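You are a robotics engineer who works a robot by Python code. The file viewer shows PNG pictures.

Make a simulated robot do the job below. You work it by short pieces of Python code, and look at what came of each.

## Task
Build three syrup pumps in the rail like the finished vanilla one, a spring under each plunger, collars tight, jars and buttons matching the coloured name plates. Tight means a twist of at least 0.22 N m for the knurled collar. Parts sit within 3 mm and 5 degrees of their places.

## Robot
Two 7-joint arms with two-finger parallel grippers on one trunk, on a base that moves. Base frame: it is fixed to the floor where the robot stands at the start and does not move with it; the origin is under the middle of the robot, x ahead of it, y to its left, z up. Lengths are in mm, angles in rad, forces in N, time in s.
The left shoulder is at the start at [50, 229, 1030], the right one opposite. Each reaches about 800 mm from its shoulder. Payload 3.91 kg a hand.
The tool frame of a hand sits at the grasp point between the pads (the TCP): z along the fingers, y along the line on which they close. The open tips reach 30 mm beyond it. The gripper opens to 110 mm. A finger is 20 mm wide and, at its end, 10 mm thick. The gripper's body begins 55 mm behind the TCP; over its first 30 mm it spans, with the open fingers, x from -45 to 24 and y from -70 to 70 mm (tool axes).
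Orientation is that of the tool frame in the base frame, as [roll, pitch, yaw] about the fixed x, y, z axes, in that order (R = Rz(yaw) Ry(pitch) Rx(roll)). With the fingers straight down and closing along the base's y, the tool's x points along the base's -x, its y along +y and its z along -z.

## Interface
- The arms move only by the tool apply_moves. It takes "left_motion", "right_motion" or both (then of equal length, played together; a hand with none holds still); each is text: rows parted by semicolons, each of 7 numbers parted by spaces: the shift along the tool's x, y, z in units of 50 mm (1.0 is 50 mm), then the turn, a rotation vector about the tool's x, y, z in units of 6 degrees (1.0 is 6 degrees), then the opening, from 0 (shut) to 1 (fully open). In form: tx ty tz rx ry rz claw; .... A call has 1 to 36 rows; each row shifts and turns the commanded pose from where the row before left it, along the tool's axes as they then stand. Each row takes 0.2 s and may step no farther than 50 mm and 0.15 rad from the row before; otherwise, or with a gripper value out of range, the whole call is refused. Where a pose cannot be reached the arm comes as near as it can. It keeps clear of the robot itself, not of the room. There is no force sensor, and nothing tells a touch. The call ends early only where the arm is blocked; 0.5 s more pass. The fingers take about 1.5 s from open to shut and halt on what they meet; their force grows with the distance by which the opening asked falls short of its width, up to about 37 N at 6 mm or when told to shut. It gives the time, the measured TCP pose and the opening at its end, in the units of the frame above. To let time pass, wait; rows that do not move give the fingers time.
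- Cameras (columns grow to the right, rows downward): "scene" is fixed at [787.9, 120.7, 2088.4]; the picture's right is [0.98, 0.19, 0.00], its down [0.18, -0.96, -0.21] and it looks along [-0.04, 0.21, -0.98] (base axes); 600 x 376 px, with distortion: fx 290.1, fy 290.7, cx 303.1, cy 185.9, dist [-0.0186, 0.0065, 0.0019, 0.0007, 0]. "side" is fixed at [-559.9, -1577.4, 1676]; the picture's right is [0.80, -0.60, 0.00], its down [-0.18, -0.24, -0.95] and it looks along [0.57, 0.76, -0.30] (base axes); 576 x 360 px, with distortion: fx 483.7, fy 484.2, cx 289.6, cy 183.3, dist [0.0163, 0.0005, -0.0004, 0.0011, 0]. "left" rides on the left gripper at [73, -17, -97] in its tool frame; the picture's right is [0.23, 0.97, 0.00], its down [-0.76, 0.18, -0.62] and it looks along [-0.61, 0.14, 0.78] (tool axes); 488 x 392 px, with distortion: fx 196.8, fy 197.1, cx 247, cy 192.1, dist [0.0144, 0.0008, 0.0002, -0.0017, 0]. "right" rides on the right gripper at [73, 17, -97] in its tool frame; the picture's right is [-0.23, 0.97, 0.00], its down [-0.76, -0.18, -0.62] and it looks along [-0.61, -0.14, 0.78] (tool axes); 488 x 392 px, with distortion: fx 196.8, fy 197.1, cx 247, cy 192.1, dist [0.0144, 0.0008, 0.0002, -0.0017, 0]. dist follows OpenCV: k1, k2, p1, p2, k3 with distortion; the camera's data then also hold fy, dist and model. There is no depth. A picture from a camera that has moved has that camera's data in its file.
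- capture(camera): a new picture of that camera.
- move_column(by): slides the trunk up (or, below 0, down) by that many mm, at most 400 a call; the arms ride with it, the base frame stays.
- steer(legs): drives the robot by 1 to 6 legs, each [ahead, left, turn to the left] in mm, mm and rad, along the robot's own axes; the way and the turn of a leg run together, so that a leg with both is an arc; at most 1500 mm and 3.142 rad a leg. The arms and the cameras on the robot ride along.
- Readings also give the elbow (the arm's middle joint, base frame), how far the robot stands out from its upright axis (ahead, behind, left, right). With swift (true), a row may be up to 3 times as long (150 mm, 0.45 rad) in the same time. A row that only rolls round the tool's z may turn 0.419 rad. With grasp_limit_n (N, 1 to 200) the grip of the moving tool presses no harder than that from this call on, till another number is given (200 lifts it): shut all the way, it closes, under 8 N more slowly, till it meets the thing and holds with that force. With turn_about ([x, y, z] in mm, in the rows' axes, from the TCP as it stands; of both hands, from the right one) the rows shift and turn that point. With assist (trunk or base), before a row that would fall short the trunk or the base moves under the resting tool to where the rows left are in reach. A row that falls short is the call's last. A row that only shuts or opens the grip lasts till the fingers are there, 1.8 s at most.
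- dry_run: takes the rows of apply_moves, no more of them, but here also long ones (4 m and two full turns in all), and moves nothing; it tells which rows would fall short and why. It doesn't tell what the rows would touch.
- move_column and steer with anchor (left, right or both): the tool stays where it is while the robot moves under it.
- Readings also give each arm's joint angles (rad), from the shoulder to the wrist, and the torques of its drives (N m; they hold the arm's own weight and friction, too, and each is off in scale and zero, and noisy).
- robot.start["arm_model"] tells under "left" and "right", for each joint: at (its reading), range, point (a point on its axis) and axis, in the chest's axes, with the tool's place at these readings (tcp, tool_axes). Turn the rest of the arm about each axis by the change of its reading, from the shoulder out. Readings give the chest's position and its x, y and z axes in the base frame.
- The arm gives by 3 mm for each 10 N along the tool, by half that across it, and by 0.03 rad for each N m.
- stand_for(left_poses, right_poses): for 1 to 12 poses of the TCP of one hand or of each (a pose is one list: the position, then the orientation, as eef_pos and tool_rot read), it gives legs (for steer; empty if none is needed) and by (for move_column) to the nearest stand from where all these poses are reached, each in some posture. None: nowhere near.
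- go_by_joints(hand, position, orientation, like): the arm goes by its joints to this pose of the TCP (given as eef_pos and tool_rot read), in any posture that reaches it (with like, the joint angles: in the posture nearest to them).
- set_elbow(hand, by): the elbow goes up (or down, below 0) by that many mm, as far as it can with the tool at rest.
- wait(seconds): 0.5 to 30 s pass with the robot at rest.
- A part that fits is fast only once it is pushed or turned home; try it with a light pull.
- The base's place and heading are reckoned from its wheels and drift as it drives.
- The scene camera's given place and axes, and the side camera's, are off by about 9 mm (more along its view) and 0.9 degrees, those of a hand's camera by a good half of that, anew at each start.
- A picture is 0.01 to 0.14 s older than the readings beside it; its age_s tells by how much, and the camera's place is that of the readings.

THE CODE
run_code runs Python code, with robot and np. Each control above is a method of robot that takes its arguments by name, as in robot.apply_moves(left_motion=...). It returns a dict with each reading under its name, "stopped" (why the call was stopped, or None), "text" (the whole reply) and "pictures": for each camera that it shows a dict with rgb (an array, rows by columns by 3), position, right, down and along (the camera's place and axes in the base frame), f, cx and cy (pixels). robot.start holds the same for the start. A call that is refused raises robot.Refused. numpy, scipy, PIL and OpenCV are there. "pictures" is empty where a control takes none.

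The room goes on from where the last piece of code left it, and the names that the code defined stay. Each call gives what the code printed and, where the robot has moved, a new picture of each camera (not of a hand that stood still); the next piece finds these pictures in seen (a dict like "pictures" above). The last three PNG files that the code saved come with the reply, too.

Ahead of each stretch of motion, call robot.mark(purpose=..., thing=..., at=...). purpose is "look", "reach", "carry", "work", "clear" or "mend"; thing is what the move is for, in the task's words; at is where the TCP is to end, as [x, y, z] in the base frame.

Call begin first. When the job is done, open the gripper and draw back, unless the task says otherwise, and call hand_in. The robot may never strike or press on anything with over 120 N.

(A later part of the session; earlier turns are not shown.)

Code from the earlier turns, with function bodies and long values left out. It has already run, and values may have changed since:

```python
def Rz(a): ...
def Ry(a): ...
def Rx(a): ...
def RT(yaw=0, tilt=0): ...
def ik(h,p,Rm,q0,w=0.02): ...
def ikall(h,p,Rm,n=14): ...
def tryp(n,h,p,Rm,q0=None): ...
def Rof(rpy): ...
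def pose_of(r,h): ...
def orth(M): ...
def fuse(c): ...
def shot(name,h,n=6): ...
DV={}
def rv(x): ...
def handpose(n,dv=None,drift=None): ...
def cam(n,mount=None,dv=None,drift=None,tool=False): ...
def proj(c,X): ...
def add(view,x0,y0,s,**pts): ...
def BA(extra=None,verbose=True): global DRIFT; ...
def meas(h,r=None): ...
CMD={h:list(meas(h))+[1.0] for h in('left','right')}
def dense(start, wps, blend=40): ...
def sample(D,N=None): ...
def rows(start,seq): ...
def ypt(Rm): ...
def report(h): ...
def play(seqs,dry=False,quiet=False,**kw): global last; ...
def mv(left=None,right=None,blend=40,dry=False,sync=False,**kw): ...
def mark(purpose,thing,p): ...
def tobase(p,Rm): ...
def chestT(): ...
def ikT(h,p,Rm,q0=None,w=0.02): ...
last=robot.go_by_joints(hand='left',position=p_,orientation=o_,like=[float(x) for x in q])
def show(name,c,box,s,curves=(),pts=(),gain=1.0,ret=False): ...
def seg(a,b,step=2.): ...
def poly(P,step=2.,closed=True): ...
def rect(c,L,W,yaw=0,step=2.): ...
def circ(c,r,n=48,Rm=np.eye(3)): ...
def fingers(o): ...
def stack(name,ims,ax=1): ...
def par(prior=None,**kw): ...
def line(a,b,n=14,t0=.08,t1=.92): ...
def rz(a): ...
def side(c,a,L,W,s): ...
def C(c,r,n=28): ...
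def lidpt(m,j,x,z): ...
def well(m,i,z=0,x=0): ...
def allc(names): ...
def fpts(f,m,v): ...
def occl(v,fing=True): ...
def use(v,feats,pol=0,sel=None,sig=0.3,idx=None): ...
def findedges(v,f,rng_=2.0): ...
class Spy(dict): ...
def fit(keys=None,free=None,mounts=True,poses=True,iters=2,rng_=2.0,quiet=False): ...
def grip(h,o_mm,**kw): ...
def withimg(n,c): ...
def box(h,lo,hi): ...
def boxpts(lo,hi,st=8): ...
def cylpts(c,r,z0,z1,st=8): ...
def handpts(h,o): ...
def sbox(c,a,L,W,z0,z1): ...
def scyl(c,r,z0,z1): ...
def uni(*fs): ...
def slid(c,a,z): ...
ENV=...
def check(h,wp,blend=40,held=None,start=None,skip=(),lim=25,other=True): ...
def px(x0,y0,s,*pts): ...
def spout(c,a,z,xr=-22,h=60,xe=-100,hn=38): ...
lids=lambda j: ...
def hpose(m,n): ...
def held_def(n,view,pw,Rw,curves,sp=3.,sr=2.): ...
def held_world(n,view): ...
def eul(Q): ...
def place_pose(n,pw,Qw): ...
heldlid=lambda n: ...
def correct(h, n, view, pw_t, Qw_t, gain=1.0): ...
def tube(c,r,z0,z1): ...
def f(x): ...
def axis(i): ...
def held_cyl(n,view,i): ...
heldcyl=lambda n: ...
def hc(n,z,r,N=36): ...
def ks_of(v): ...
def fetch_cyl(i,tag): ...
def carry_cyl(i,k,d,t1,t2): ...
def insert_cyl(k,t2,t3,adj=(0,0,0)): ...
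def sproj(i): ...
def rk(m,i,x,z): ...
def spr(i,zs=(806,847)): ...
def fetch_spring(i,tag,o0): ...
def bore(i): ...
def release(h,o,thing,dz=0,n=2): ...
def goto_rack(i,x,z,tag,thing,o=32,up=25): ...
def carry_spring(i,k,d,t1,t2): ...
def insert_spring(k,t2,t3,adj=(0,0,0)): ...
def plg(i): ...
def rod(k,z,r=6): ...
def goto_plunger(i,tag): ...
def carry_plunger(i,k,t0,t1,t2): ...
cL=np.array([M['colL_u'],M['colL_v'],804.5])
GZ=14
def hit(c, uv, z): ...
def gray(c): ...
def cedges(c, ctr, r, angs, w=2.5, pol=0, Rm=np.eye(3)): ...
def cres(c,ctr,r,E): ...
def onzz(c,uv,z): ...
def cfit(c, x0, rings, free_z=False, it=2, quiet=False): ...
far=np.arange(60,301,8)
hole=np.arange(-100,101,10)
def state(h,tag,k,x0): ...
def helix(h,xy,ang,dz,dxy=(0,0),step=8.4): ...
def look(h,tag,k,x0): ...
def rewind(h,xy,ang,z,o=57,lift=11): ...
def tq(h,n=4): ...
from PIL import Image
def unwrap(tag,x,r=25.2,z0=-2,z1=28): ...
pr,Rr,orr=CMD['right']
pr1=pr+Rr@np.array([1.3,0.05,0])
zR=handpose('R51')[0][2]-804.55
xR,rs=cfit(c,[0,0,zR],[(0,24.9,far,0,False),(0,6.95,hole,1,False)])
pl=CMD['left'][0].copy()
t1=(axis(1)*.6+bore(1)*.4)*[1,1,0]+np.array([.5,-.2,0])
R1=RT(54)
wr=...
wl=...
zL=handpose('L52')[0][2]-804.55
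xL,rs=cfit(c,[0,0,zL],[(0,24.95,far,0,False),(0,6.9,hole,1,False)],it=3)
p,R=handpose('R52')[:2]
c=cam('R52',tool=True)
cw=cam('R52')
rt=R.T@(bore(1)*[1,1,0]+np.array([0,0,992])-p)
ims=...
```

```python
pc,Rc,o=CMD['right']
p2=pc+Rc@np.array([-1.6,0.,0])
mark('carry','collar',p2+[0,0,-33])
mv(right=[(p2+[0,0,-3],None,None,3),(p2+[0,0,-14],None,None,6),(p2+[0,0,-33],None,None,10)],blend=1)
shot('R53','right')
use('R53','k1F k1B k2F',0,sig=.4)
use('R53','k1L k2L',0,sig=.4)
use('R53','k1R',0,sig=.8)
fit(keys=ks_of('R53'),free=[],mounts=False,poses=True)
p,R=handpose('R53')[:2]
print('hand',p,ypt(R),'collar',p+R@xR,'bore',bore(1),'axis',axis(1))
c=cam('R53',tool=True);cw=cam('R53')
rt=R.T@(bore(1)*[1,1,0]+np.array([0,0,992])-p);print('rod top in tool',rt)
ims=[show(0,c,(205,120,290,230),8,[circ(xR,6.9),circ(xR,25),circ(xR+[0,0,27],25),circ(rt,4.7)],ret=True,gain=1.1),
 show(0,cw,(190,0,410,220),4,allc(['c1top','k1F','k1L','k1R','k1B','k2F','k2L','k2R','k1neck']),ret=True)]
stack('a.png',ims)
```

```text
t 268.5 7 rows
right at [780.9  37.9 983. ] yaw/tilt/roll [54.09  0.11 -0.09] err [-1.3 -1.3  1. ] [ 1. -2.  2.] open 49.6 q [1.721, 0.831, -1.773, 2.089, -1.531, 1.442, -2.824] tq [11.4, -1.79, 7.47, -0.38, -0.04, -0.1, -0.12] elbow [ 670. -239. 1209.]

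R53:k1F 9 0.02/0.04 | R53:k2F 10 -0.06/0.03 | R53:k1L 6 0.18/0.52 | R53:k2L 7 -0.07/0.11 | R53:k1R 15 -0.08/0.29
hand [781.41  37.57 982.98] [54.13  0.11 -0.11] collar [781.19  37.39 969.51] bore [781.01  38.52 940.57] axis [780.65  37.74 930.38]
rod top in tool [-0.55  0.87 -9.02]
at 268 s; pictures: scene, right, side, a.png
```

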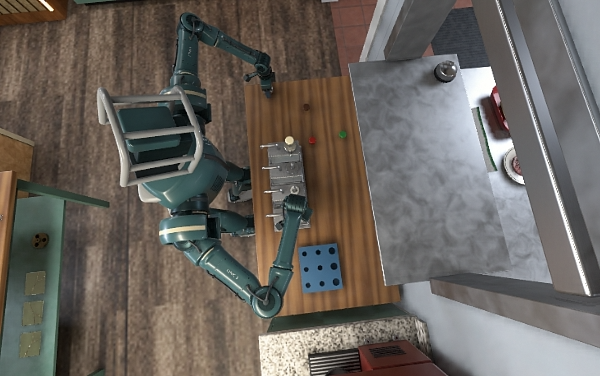

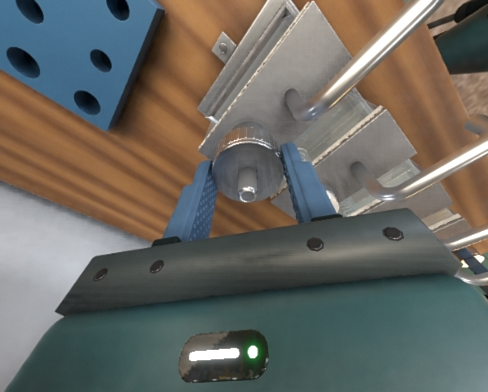

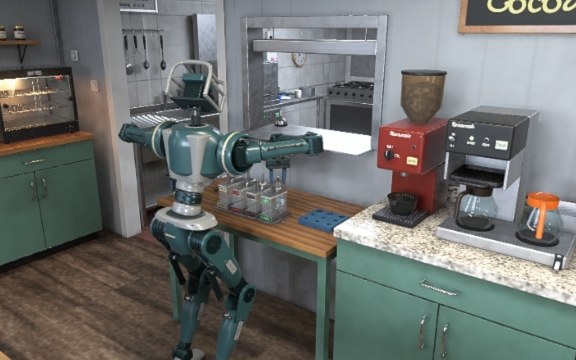

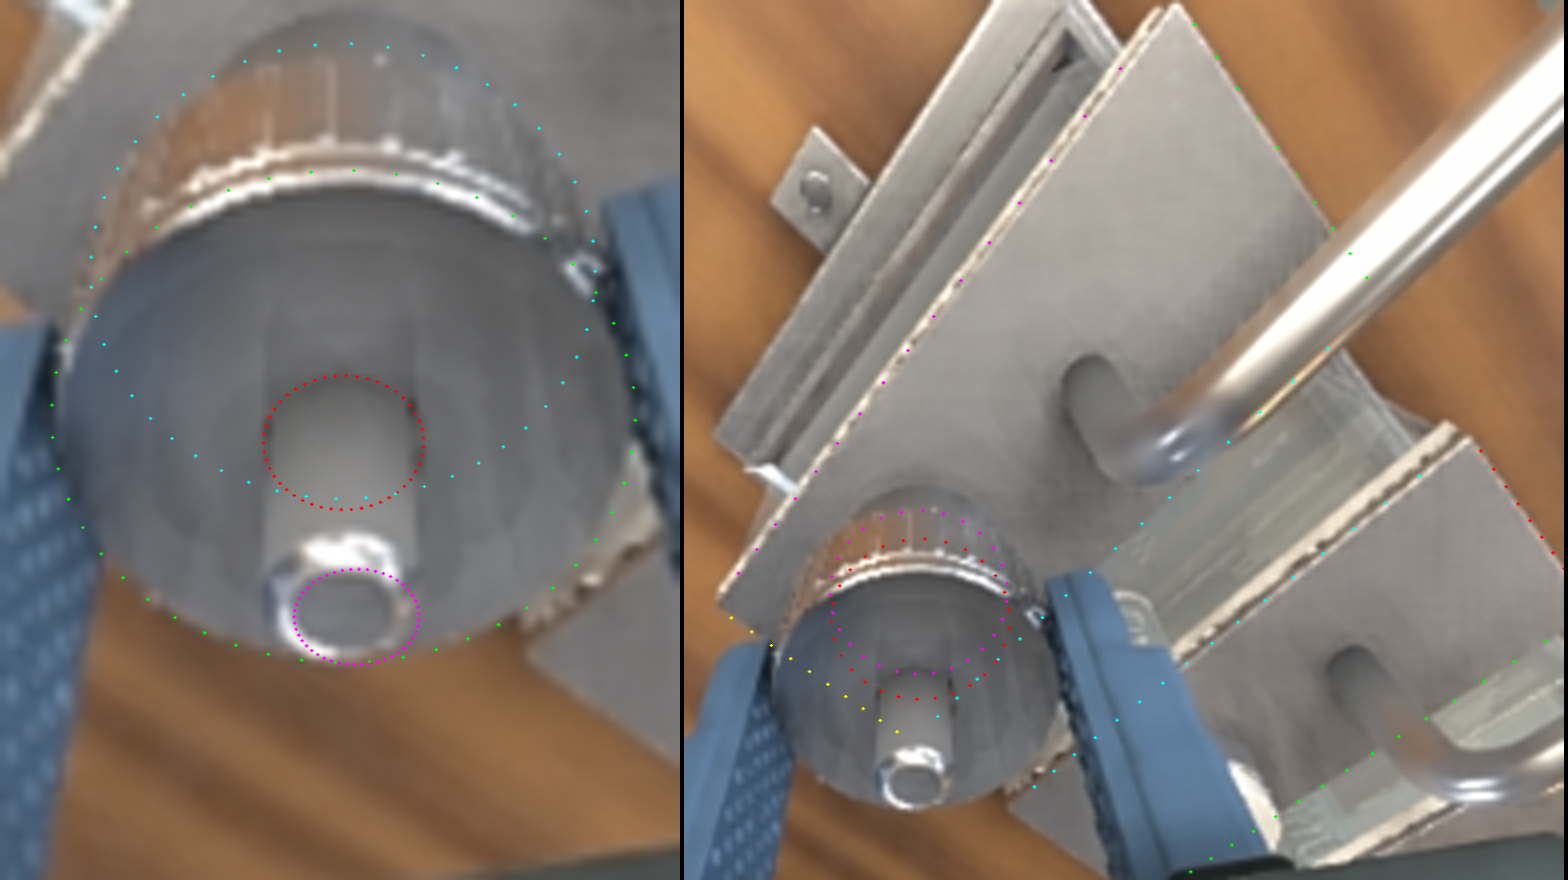

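```python
p3=CMD['right'][0]+np.array([-.4,.25,-21.])
mark('carry','collar',p3)
mv(right=[(p3+[0,0,12],None,None,6),(p3,None,None,4)],blend=1)
look('right','R54',1,xR)
```

```text
t 270.6 7 rows
right at [779.8  38.5 963.7] yaw/tilt/roll [54.15  0.06 -0.03] err [-2.1 -0.9  2.7] [ 0. -1.  3.] open 49.6 q [1.681, 0.827, -1.792, 2.086, -1.576, 1.41, -2.819] tq [10.13, -1.98, 6.63, -0.25, -0.02, -0.19, -0.15] elbow [ 674. -238. 1203.]
R54 hand [780.3  38.2 963.8] cmd [781.8  39.4 961. ] collar in hand [ 0.8  -0.03 13.47] top z 950.3 tq [10.13 -1.98  6.63 -0.25 -0.02 -0.19 -0.15]
at 271 s; pictures: scene, right, side, a.png
```

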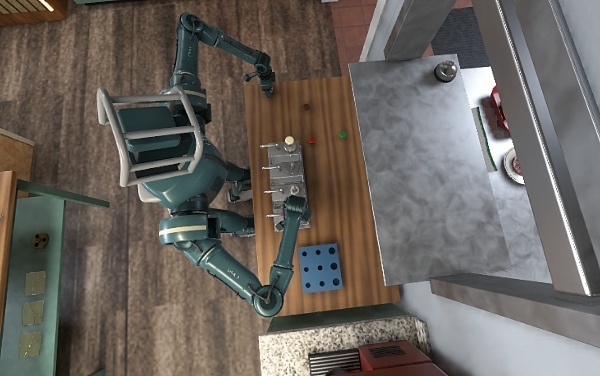

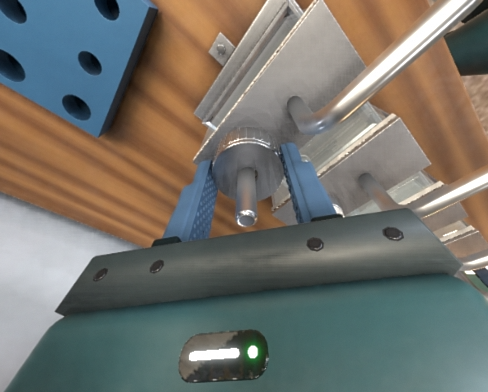

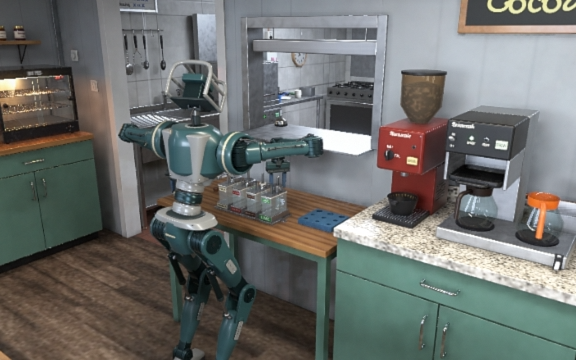

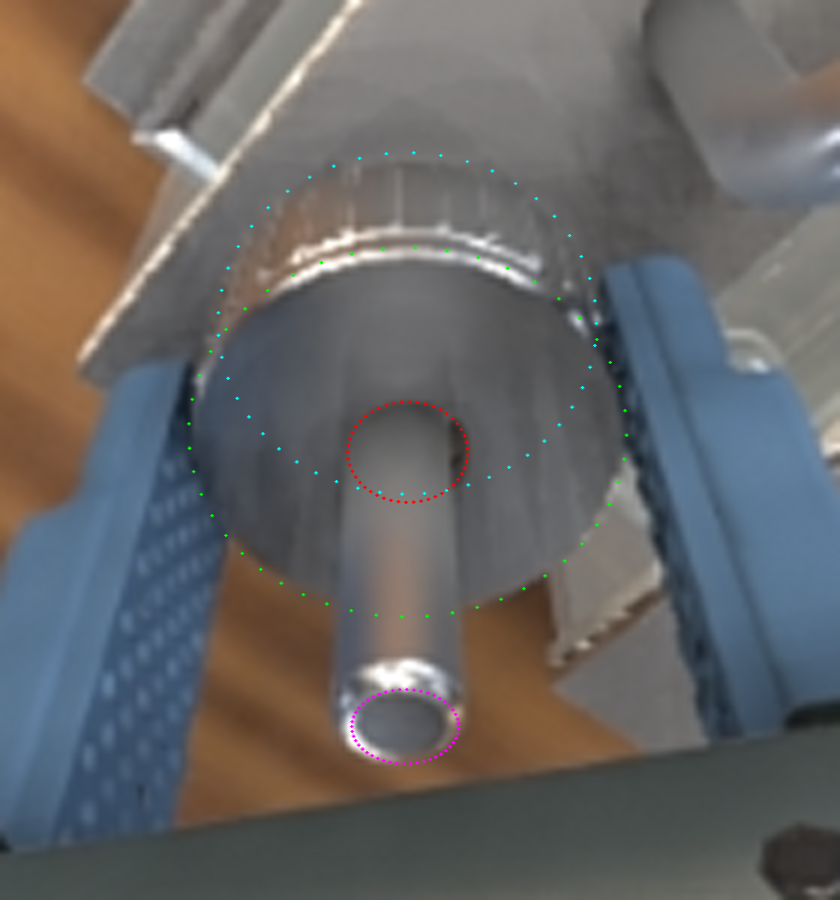

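```python
def stroke(h,ang,dz=0,dxy=(0,0),step=12.):
    p,R,o=CMD[h];seq=[];a0=0
    if dz or any(dxy):
        p=p+np.array([dxy[0],dxy[1],-dz]);a0=8.
        seq.append((p,Rz(-a0)@R,o))
    n=int(np.ceil((ang-a0)/step))
    for i in range(1,n+1): seq.append((p,Rz(-(a0+(ang-a0)*i/n))@R,o))
    return seq
seq=stroke('right',324,dz=.3)
play({'right':seq},dry=True)
mark('work','collar',seq[-1][0])
play({'right':seq})
look('right','R55',1,xR)
```

```text
28 rows: every row is in reach
t 276.7 28 rows
right at [781.5  39.2 960.8] yaw/tilt/roll [90.25 -0.23  0.02] err [-0.3 -0.2  0.1] [-4.  0.  4.] open 49.6 q [1.677, 0.824, -1.796, 2.084, -1.581, 1.41, 2.838] tq [11.94, -1.92, 8.06, 0.07, 0.18, -0.09, -0.16] elbow [ 672. -236. 1201.]
R55 hand [781.5  38.9 961.5] cmd [781.8  39.4 960.7] collar in hand [ 0.75  0.09 13.47] top z 948.1 tq [11.94 -1.92  8.06  0.07  0.18 -0.09 -0.16]
at 277 s; pictures: scene, right, side, a.png
```

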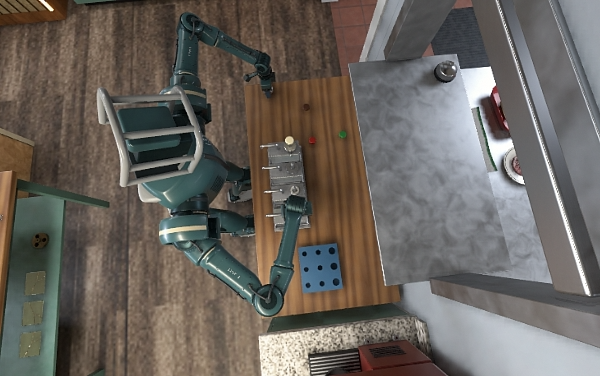

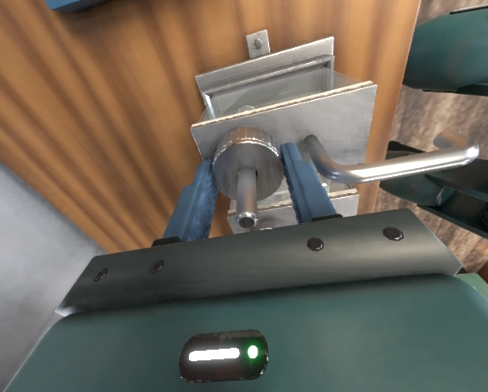

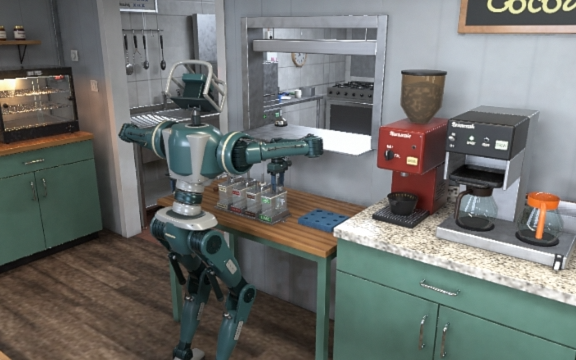

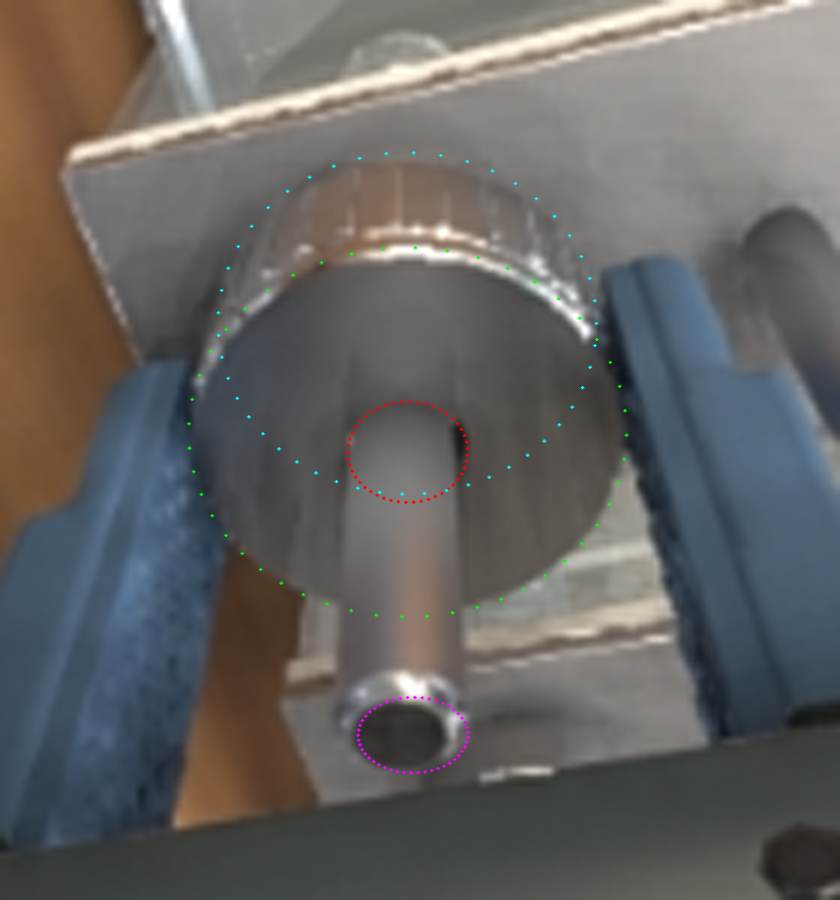

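```python
def rewind2(h,a,ang,o=55,lift=19):
    p,R,_=CMD[h];a=np.array(a,float);o=o/110
    up=a+[0,0,lift];seq=[(p,R,o),(up,Rz(8)@R,o)]
    mid=ang-16;n=int(np.ceil(mid/23.5))
    for i in range(1,n+1): seq.append((up,Rz(8+mid*i/n)@R,o))
    Re=Rz(ang)@R
    return seq+[(a+[0,0,3],Re,o),(a,Re,o),(a,Re,0.)]
seq=rewind2('right',[781.55,38.6,960.7],324)
mark('work','collar',seq[-1][0])
play({'right':seq},grasp_limit_n=14)
c=state('right','R56',1,xR)
play({'right':stroke('right',324,dz=1.6)})
look('right','R57',1,xR)
```

```text
t 282.0 19 rows
right at [780.1  39.  960.6] yaw/tilt/roll [54.38  0.17 -0.32] err [-1.4  0.4 -0.1] [-1. -6.  7.] open 49.6 q [1.641, 0.834, -1.752, 2.091, -1.602, 1.433, -2.819] tq [11.54, -1.4, 7.26, -0.28, 0.05, -0.08, -0.15] elbow [ 674. -240. 1193.]
R56 hand [780.4  38.3 961.3] cmd [781.6  38.6 960.7] collar in hand [ 0.13  0.3  13.47] top z 947.8 tq [11.54 -1.4   7.26 -0.28  0.05 -0.08 -0.15]
t 288.2 28 rows
right at [781.2  38.  958.9] yaw/tilt/roll [90.25 -0.23  0.15] err [-0.4 -0.6 -0.2] [-4.  3.  4.] open 49.6 q [1.569, 0.836, -1.686, 2.082, -1.628, 1.473, 2.833] tq [11.84, -1.32, 7.97, 0.33, 0.0, -0.12, -0.21] elbow [ 673. -239. 1182.]
R57 hand [781.2  37.2 959.2] cmd [781.6  38.6 959.1] collar in hand [ 0.05  0.1  13.47] top z 945.7 tq [11.84 -1.32  7.97  0.33  0.   -0.12 -0.21]
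at 288 s; pictures: scene, side, a.png
```

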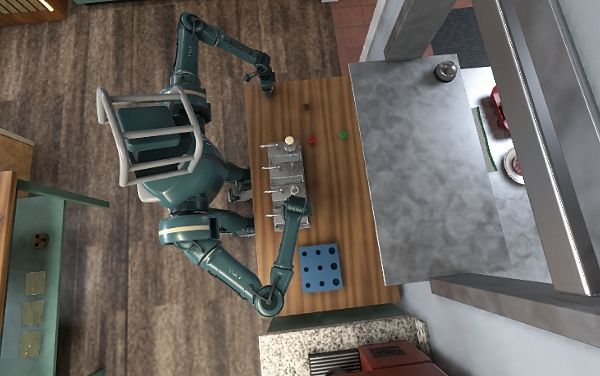

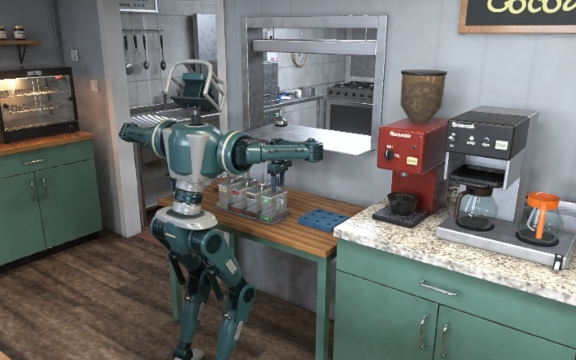

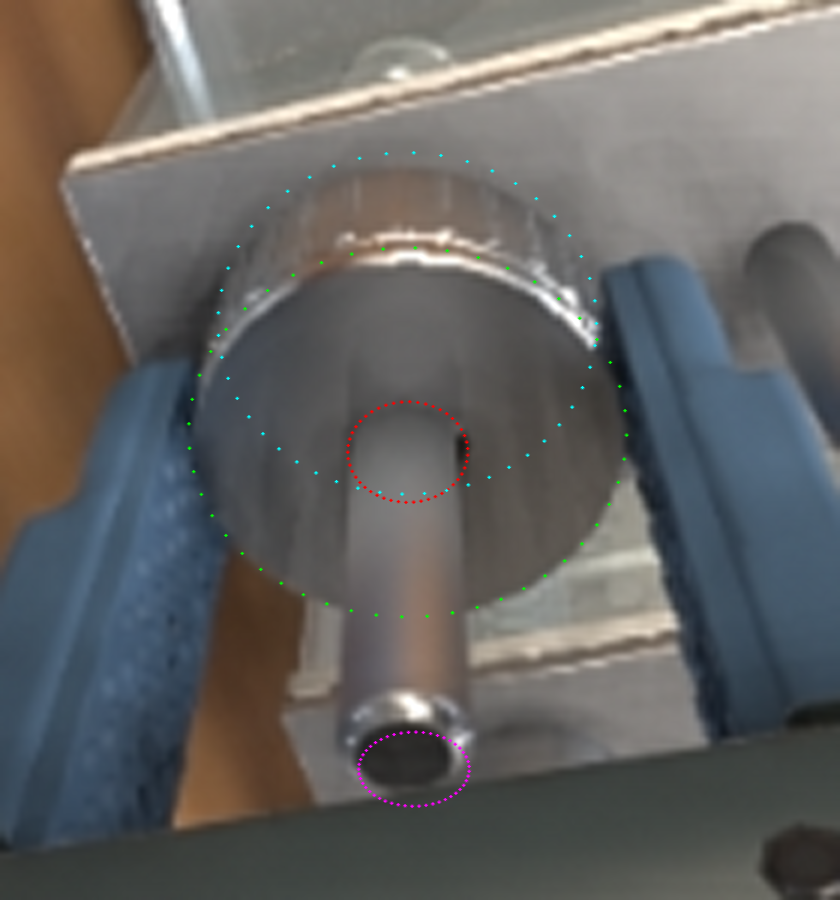

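```python
seq=rewind2('right',[781.55,38.6,959.6],324)
mark('work','collar',seq[-1][0])
play({'right':seq},grasp_limit_n=14)
c=state('right','R58',1,xR)
play({'right':stroke('right',264,dz=1.4)})
c=state('right','R59',1,xR)
Image.fromarray(np.vstack([unwrap(t,xR) for t in('R58','R59')])).save('a.png')
```

```text
t 293.5 19 rows
right at [780.5  36.9 961. ] yaw/tilt/roll [54.21  0.17 -0.09] err [-1.  -1.7  1.4] [ 1. -3.  4.] open 49.6 q [1.592, 0.841, -1.695, 2.089, -1.613, 1.468, -2.822] tq [11.5, -1.16, 7.18, 0.16, 0.1, -0.01, -0.19] elbow [ 672. -240. 1180.]
R58 hand [780.4  36.9 961.6] cmd [781.6  38.6 959.6] collar in hand [ 0.98  0.2  13.47] top z 948.1 tq [11.5  -1.16  7.18  0.16  0.1  -0.01 -0.19]
t 298.7 23 rows
right at [781.7  38.  958.5] yaw/tilt/roll [150.23  -0.11   0.09] err [ 0.1 -0.6  0.3] [-2. -1.  4.] open 49.6 q [1.515, 0.841, -1.609, 2.086, -1.646, 1.52, 1.784] tq [11.31, -1.45, 7.32, 1.27, 0.35, -0.01, -0.25] elbow [ 674. -239. 1167.]
R59 hand [781.4  37.4 958.8] cmd [781.6  38.6 958.2] collar in hand [ 0.69  0.55 13.47] top z 945.3 tq [11.31 -1.45  7.32  1.27  0.35 -0.01 -0.25]
at 299 s; pictures: scene, right, side, a.png
```

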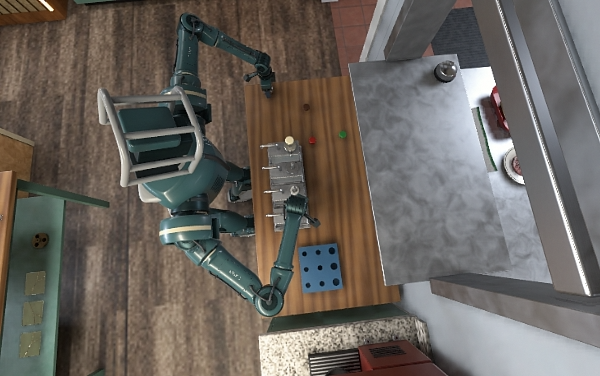

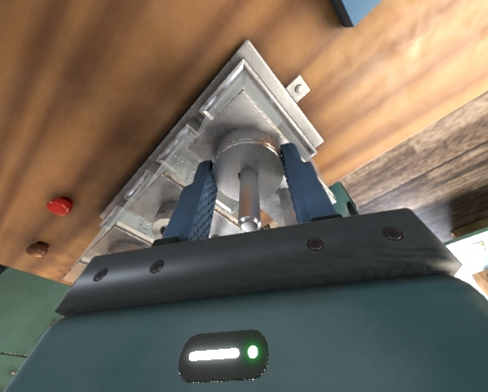

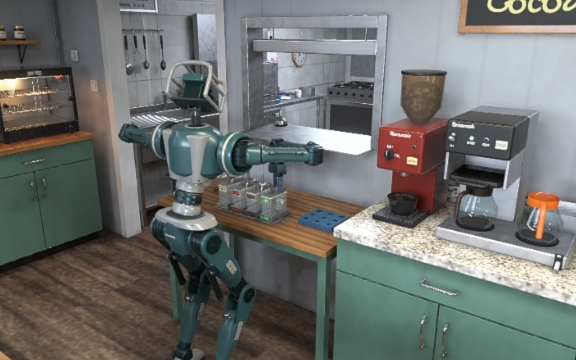

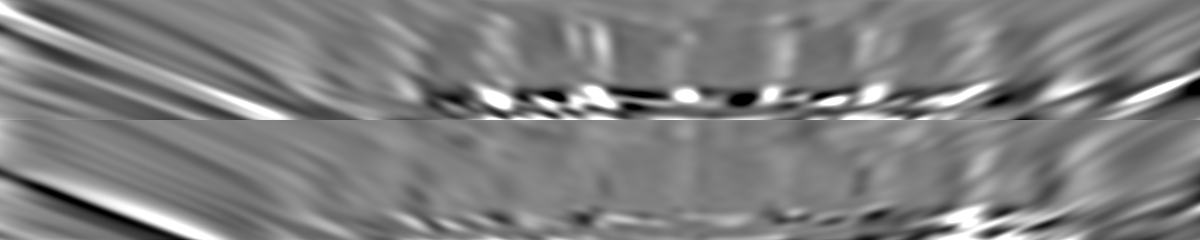

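```python
seq=stroke('right',62,step=10.5)
mark('work','collar',seq[-1][0])
play({'right':seq})
c=state('right','R60',1,xR)
Image.fromarray(np.vstack([unwrap(t,xR) for t in('R58','R59','R60')])).save('a.png')
```

```text
t 300.9 6 rows
right at [780.9  39.  959.3] yaw/tilt/roll [88.36 -0.23  0.03] err [-0.7  0.4  1.1] [-4.  1.  6.] open 49.6 q [1.511, 0.84, -1.606, 2.086, -1.646, 1.525, 2.868] tq [12.59, -1.37, 8.44, 0.83, 0.14, -0.04, -0.16] elbow [ 674. -240. 1166.]
R60 hand [780.5  38.1 959.3] cmd [781.6  38.6 958.2] collar in hand [ 0.78  0.06 13.47] top z 945.8 tq [12.59 -1.37  8.44  0.83  0.14 -0.04 -0.16]
at 301 s; pictures: scene, right, side, a.png
```

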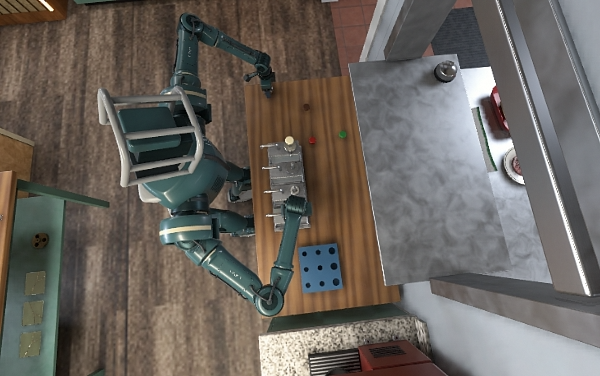

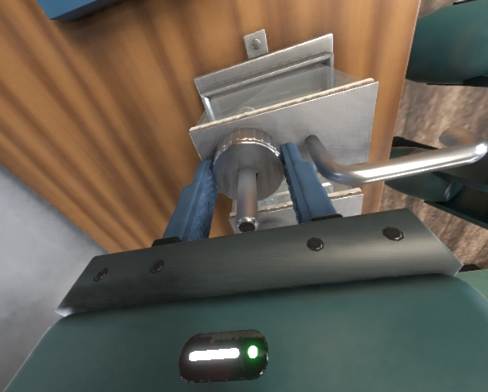

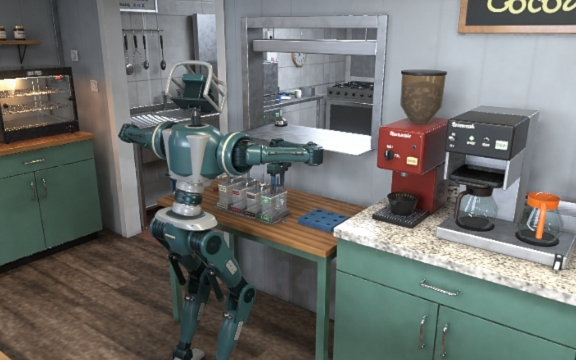

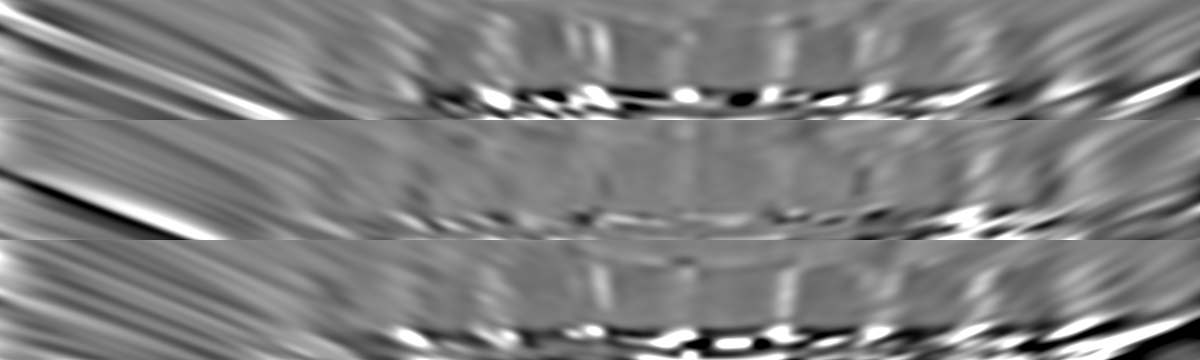

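```python
seq=rewind2('right',[781.55,38.6,957.6],235)
mark('work','collar',seq[-1][0])
play({'right':seq},grasp_limit_n=20)
c=state('right','R61',1,xR)
tot=0
for ang in (72,30,30,30):
    play({'right':stroke('right',ang,dz=.5 if tot==0 else 0,step=10)});tot+=ang
    t7=last['right_joint torques'][6]+.18
    print(tot,'twist',round(t7,2))
    if abs(t7)>.2: break
c=state('right','R62',1,xR)
Image.fromarray(np.vstack([unwrap(t,xR) for t in('R61','R62')])).save('a.png')
```

```text
t 305.7 15 rows
right at [781.1  37.9 959.3] yaw/tilt/roll [-36.79  -0.     0.21] err [-0.5 -0.7  1.7] [ 3. -2.  4.] open 48.3 q [1.518, 0.843, -1.623, 2.086, -1.648, 1.504, -1.237] tq [10.54, -0.5, 6.87, 0.96, -0.07, 0.09, -0.23] elbow [ 672. -242. 1169.]
R61 hand [780.4  37.9 959.6] cmd [781.6  38.6 957.6] collar in hand [ 2.46  0.62 13.47] top z 946.1 tq [10.54 -0.5   6.87  0.96 -0.07  0.09 -0.23]
t 307.6 8 rows
right at [781.1  37.9 958.9] yaw/tilt/roll [-108.98    0.06    0.09] err [-0.5 -0.7  1.8] [-1. -1.  0.] open 48.3 q [1.501, 0.841, -1.595, 2.086, -1.651, 1.527, 0.024] tq [10.0, -1.38, 6.25, 0.41, 0.04, -0.02, -0.17] elbow [ 672. -241. 1162.]
72 twist 0.01
t 308.5 3 rows
right at [781.4  39.1 959.1] yaw/tilt/roll [-139.     -0.06    0.03] err [-0.1  0.5  2. ] [ 0. -1. -0.] open 48.3 q [1.484, 0.84, -1.587, 2.084, -1.662, 1.531, 0.546] tq [10.5, -1.12, 6.66, 0.43, -0.23, -0.11, -0.15] elbow [ 671. -243. 1164.]
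102 twist 0.03
t 309.7 3 rows
right at [780.   38.7 957.7] yaw/tilt/roll [-167.82   -0.      0.03] err [-1.5  0.1  0.6] [-1. -0. 21.] open 48.4 q [1.492, 0.841, -1.588, 2.084, -1.655, 1.532, 1.049] tq [11.01, -0.36, 7.6, 0.63, 0.07, -0.23, 0.39] elbow [ 669. -243. 1163.]
132 twist 0.57
R62 hand [779.7  37.6 958.7] cmd [781.6  38.6 957.1] collar in hand [ 2.34  0.46 13.47] top z 945.3 tq [11.01 -0.36  7.6   0.63  0.07 -0.23  0.39]
at 310 s; pictures: scene, right, side, a.png
```

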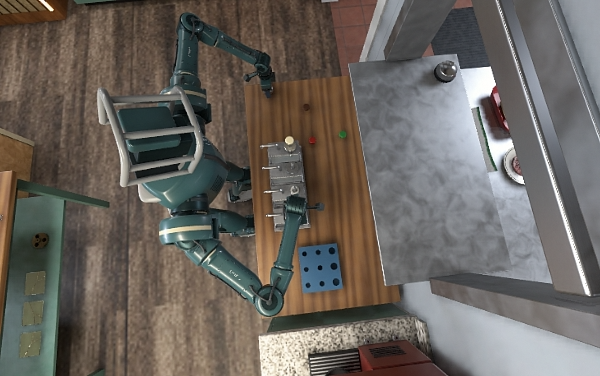

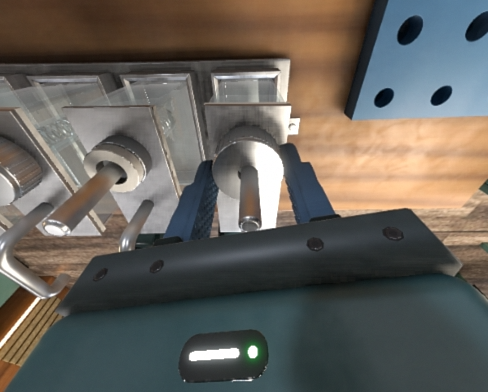

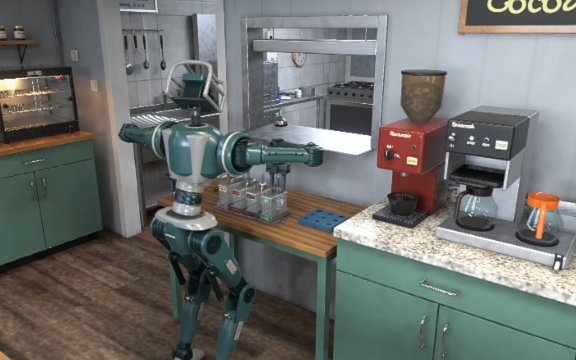

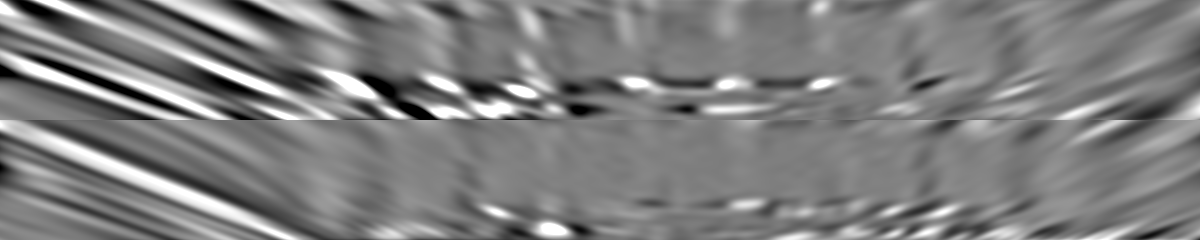

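```python
p,R,o=CMD['right'];pl,Rl,ol=CMD['left']
pl1=pl+Rl@np.array([1.1,-.1,0])+np.array([0,0,1.])
mark('clear','collar',p)
play({'right':[(p,R,58/110),(p,R,58/110)],'left':[(pl1,Rl,57/110),(pl1,Rl,0.)]},grasp_limit_n=14)
ENV['co1']=scyl(axis(1),25,916,944)
shot('L53','left');c=cam('L53',tool=True);zL=handpose('L53')[0][2]-804.55
xL,rs=cfit(c,[0,0,zL],[(0,24.95,far,0,False),(0,6.9,hole,1,False)])
pr=CMD['right'][0].copy()
wr=[(pr+[0,0,100],None,None,35),(np.array([720,-220,1070]),RT(-150),None,45)]
check('right',wr,blend=22,skip=('table',),other=False)
t2=(axis(2)*.6+bore(2)*.4)*[1,1,0]+np.array([-.6,-1.8,0])
R2=RT(66)
wl=[(pl1+[0,0,60],None,None,30),(np.array([700,500,1010]),RT(15),None,48),(np.array([735,300,1075]),RT(42),None,48),(t2+[0,0,1056],R2,None,40),(t2+[0,0,1015],None,None,14)]
check('left',wl,blend=22,held=cylpts((0,0),25,zL,zL+27),skip=('colL','table'),other=False)
mv(left=wl,right=wr,blend=22,dry=True)
print(ikT('left',t2+[0,0,1015],R2,np.array([1.6,.3,-1.6,1.8,1.6,-1.6,2.8])))
print(ikT('left',t2+[0,0,960],R2,np.array([1.6,.3,-1.6,1.8,1.6,-1.6,2.8])))
shot('R63','right')
show('a.png',cam('R63'),(0,40,340,260),4,allc(['k1F','k1L','k1R','k1B','k2L','k2R','k2B','c2top','k3B','k3R'])+[circ(axis(1)*[1,1,0]+np.array([0,0,944]),25)])
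```

```text
t 312.0 2 rows
right at [780.2  39.1 957.7] yaw/tilt/roll [-168.74   -0.      0.15] err [-1.4  0.5  0.6] [-3. -1.  5.] open 58.4 q [1.491, 0.841, -1.587, 2.084, -1.655, 1.532, 1.066] tq [11.54, -0.88, 7.47, 0.53, -0.02, -0.11, -0.22] elbow [ 669. -239. 1163.]
left at [697.5 686.5 818.4] yaw/tilt/roll [-0.4  -0.11  0.03] err [ 2.8  2.  -1.1] [ 1.  2. -7.] open 49.5 q [1.442, 1.574, -2.018, 1.836, 1.401, -1.021, 0.286] tq [4.96, 1.72, 5.43, 1.01, 0.07, -0.05, 0.05] elbow [ 449.  740. 1170.]
ctr [ 0.11  0.02 14.44] r [24.95  6.9 ] n [29, 19] rms 0.29
   ('fing', 'co1') 3.3 [782.  39. 957.]
   ('fing', 'l1') 8.3 [782.  39. 957.]
   ('fing', 'c1') 10.3 [782.  39. 957.]
   ('fing', 'j1') 16.4 [782.  39. 957.]
   ('body', 'r1') 20.4 [782.  39. 957.]
   ('fing', 'r1') 23.0 [782.  39. 957.]
   ('fing', 'l2') 10.4 [ 780.  133. 1015.]
   ('held', 'r2') 16.9 [ 780.  133. 1032.]
   ('fing', 'r2') 18.6 [ 780.  133. 1019.]
   ('held', 'l2') 20.6 [ 780.  133. 1023.]
   ('held', 'van') 21.4 [ 729.  334. 1064.]
20 rows: every row is in reach
(array([ 1.62,  0.05, -1.55,  1.6 ,  1.62, -1.59,  2.68]), np.float64(0.007526735635771324), np.float64(0.0021929276446824276), array([ 748.43,  431.39, 1196.86]))
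(array([ 1.54,  0.05, -1.63,  1.6 ,  1.53, -1.51,  2.68]), np.float64(0.007712532880358851), np.float64(0.0015817671820812838), array([ 748.67,  430.98, 1167.96]))
at 312 s; pictures: scene, right, left, side, a.png
```

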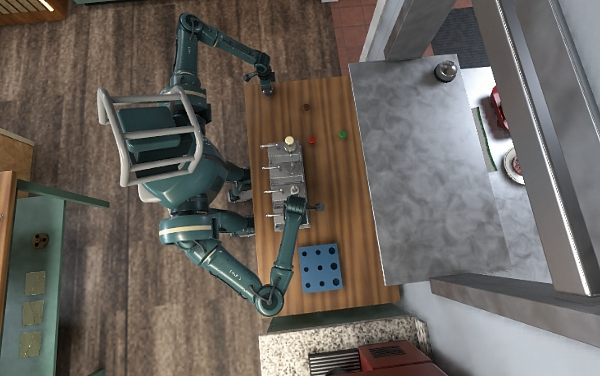

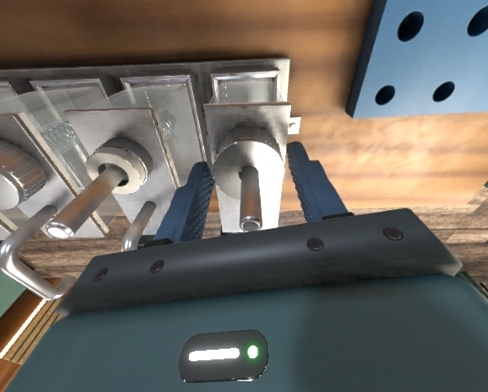

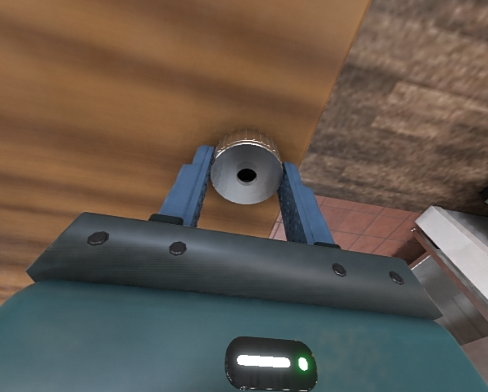

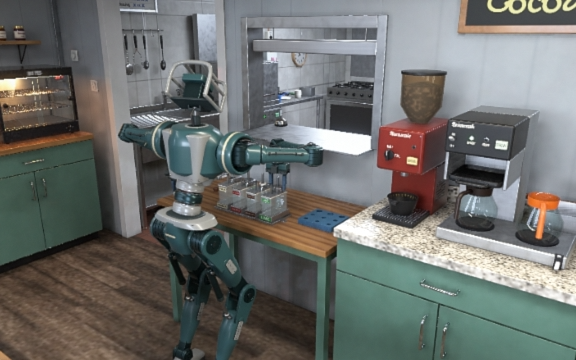

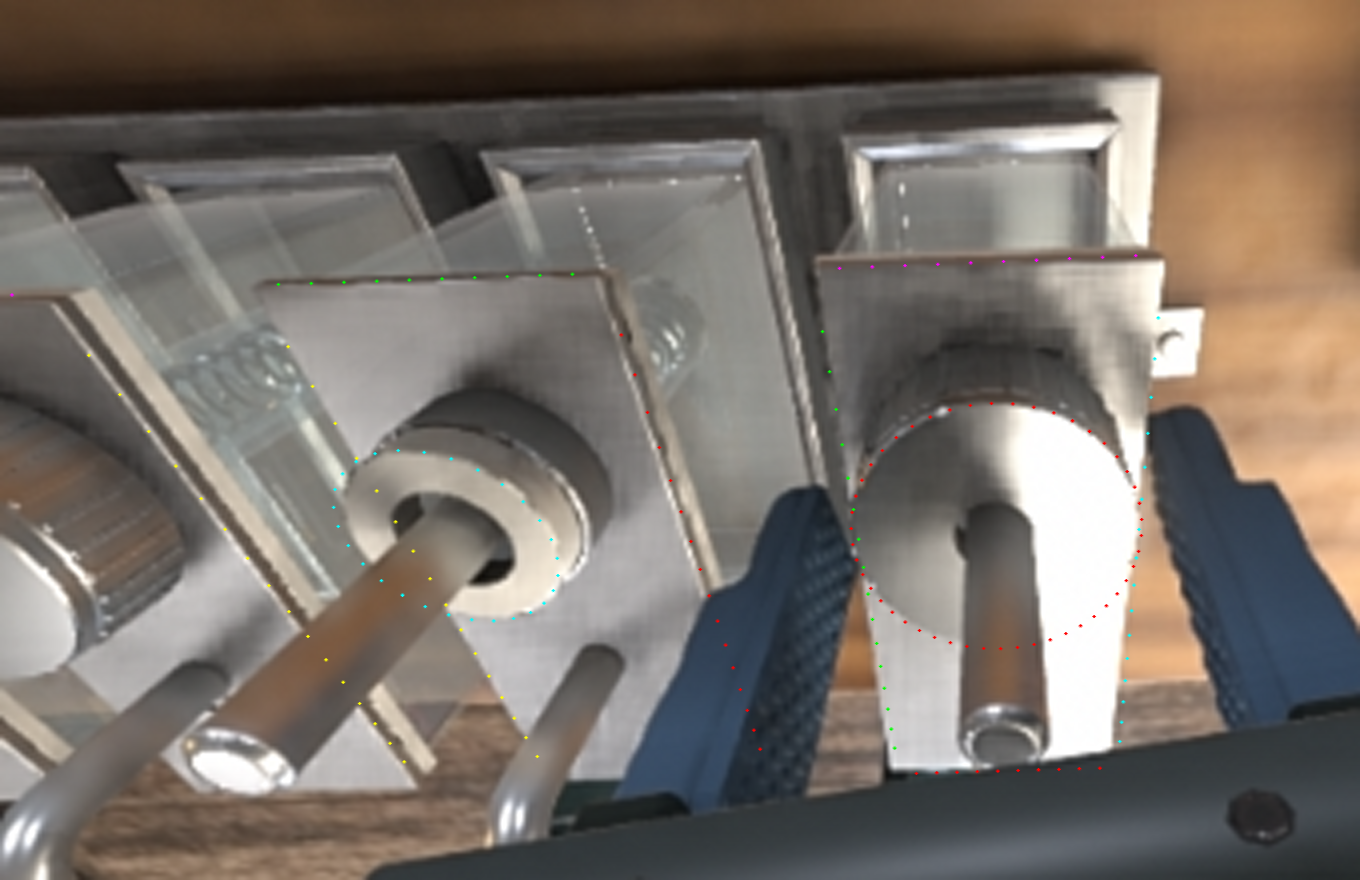

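```python
wl=[(pl1+[0,0,60],None,None,30),(np.array([700,500,1015]),RT(15),None,48),(np.array([730,300,1080]),RT(42),None,48),(t2+[0,0,1058],R2,None,40),(t2+[0,0,1016],None,None,14)]
mark('carry','collar',t2+[0,0,1016])
mv(left=wl,right=wr,blend=22)
ENV.pop('colL',None)
def lidfit(tag,k):
    names={2:['k2F k2B k1B k3F','k2L k1L','k2R']}[k]
    use(tag,names[0],0,sig=.4);use(tag,names[1],0,sig=.4);use(tag,names[2],0,sig=.8)
    fit(keys=ks_of(tag),free=[],mounts=False,poses=True)
shot('L54','left')
lidfit('L54',2)
p,R=handpose('L54')[:2]
c=cam('L54',tool=True);cw=cam('L54')
print('hand',p,ypt(R),'collar',p+R@xL,'bore',bore(2),'axis',axis(2))
rt=R.T@(bore(2)*[1,1,0]+np.array([0,0,992])-p);print('rod top in tool',rt, 'neck',R.T@(axis(2)-p))
ims=[show(0,c,(228,155,268,195),20,[circ(xL,6.9),circ(xL+[0,0,3.6],6.9),circ(rt,4.7),circ(rt+[0,0,1.5],6)],ret=True,gain=1.5),
 show(0,cw,(160,0,360,200),4,allc(['c2top','k2F','k2L','k2R','k2B','k1B','k1L','k3F','k2neck']),ret=True)]
stack('a.png',ims)
```

```text
t 316.8 20 rows
left at [ 780.1  134.5 1014.2] yaw/tilt/roll [65.67 -0.11  0.03] err [-0.2  1.9 -1.8] [-2.  1. -6.] open 49.5 q [1.773, 0.047, -1.705, 1.604, 1.77, -1.44, 2.658] tq [12.21, 1.33, 6.57, -0.94, 0.14, -0.13, -0.01] elbow [ 742.  431. 1240.]
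right at [ 720.3 -220.4 1072. ] yaw/tilt/roll [-149.66   -0.06    0.32] err [ 0.3 -0.4  2. ] [-4. -4.  6.] open 58.4 q [1.637, 1.625, -1.353, 2.079, -1.438, 1.82, -0.044] tq [5.6, -1.64, 6.98, -0.88, 0.01, -0.12, -0.2] elbow [ 453. -335. 1184.]

L54:k2F 8 -0.00/0.10 | L54:k2B 6 -0.16/0.07 | L54:k1B 6 0.04/0.39 | L54:k3F 10 -0.26/0.13 | L54:k2L 5 -0.02/0.17 | L54:k1L 14 -0.03/0.45 | L54:k2R 14 -0.94/0.34
hand [ 780.3   134.19 1014.23] [65.6  -0.11  0.04] collar [780.23 134.08 999.79] bore [781.34 134.44 940.57] axis [780.7  134.37 929.79]
rod top in tool [-0.7  -0.85 22.23] neck [-0.5  -0.33 84.45]
at 317 s; pictures: scene, right, left, side, a.png
```

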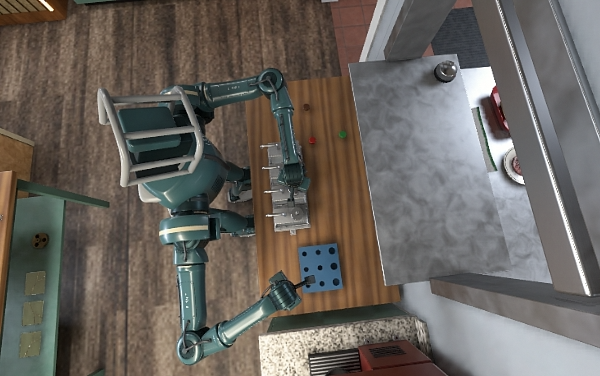

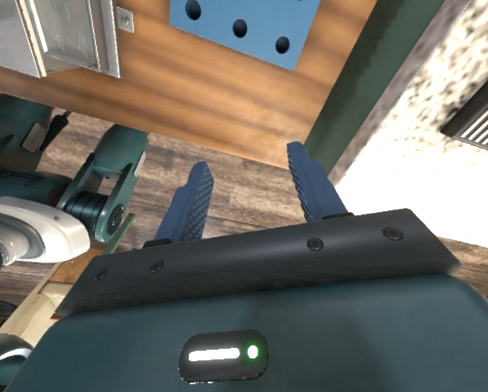

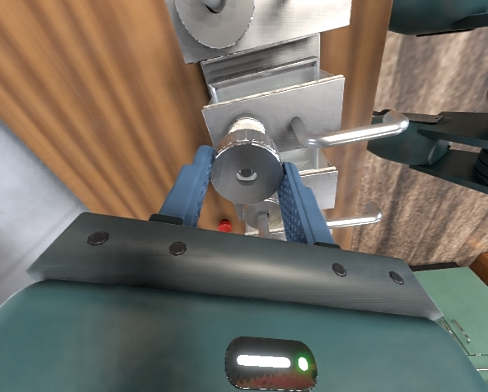

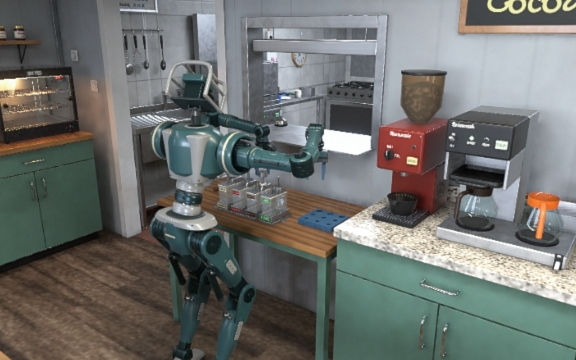

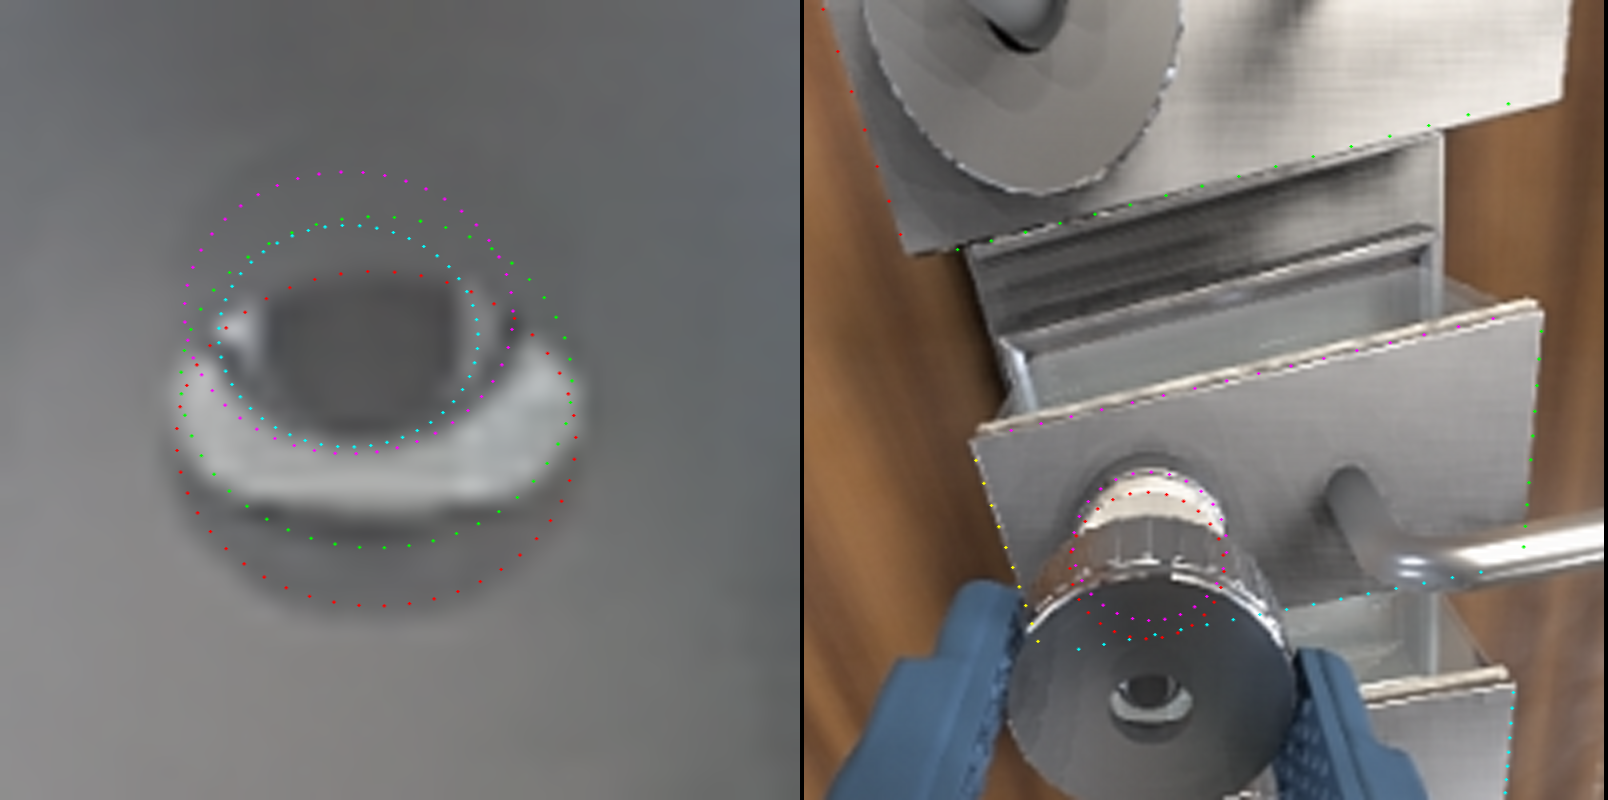

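```python
pc,Rc,o=CMD['left']
p2=pc+Rc@np.array([-.3,-.35,0])
mark('carry','collar',p2+[0,0,-31])
mv(left=[(p2+[0,0,-3],None,None,3),(p2+[0,0,-12],None,None,6),(p2+[0,0,-31],None,None,10)],blend=1)
shot('L55','left')
use('L55','k2F k2B k3F',0,sig=.4);use('L55','k2L',0,sig=.4,idx=[0,1,2]);use('L55','k2R',0,sig=.8)
use('L55','k1L',0,sig=1.)
fit(keys=ks_of('L55'),free=[],mounts=False,poses=True)
p,R=handpose('L55')[:2]
print('hand',p,ypt(R),'collar',p+R@xL,'bore',bore(2),'axis',axis(2))
c=cam('L55',tool=True);cw=cam('L55')
rt=R.T@(bore(2)*[1,1,0]+np.array([0,0,992])-p);print('rod top in tool',rt)
ims=[show(0,c,(205,120,290,230),8,[circ(xL,6.9),circ(xL,25),circ(xL+[0,0,27],25),circ(rt,4.7)],ret=True,gain=1.3),
 show(0,cw,(160,0,380,220),4,allc(['c2top','k2F','k2L','k2R','k2B','k1B','k1L','k3F','k2neck']),ret=True)]
stack('a.png',ims)
```

```text
t 319.0 6 rows
left at [781.3 134.7 984.3] yaw/tilt/roll [65.67 -0.11  0.15] err [ 0.5  1.9 -0.7] [-1.  3. -6.] open 49.5 q [1.719, 0.042, -1.745, 1.604, 1.719, -1.4, 2.665] tq [13.44, 1.13, 6.61, -0.74, 0.19, -0.11, 0.02] elbow [ 744.  430. 1222.]

L55:k2F 9 0.15/0.13 | L55:k2B 3 -0.52/0.04 | L55:k3F 10 -0.19/0.16 | L55:k2L 2 0.38/0.54 | L55:k2R 14 0.18/0.18 | L55:k1L 12 0.25/0.33
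hand [780.5  134.17 984.11] [65.65 -0.11  0.17] collar [780.39 134.08 969.67] bore [781.34 134.44 940.57] axis [780.7  134.37 929.79]
rod top in tool [-0.57 -0.63 -7.89]
at 319 s; pictures: scene, left, side, a.png
```

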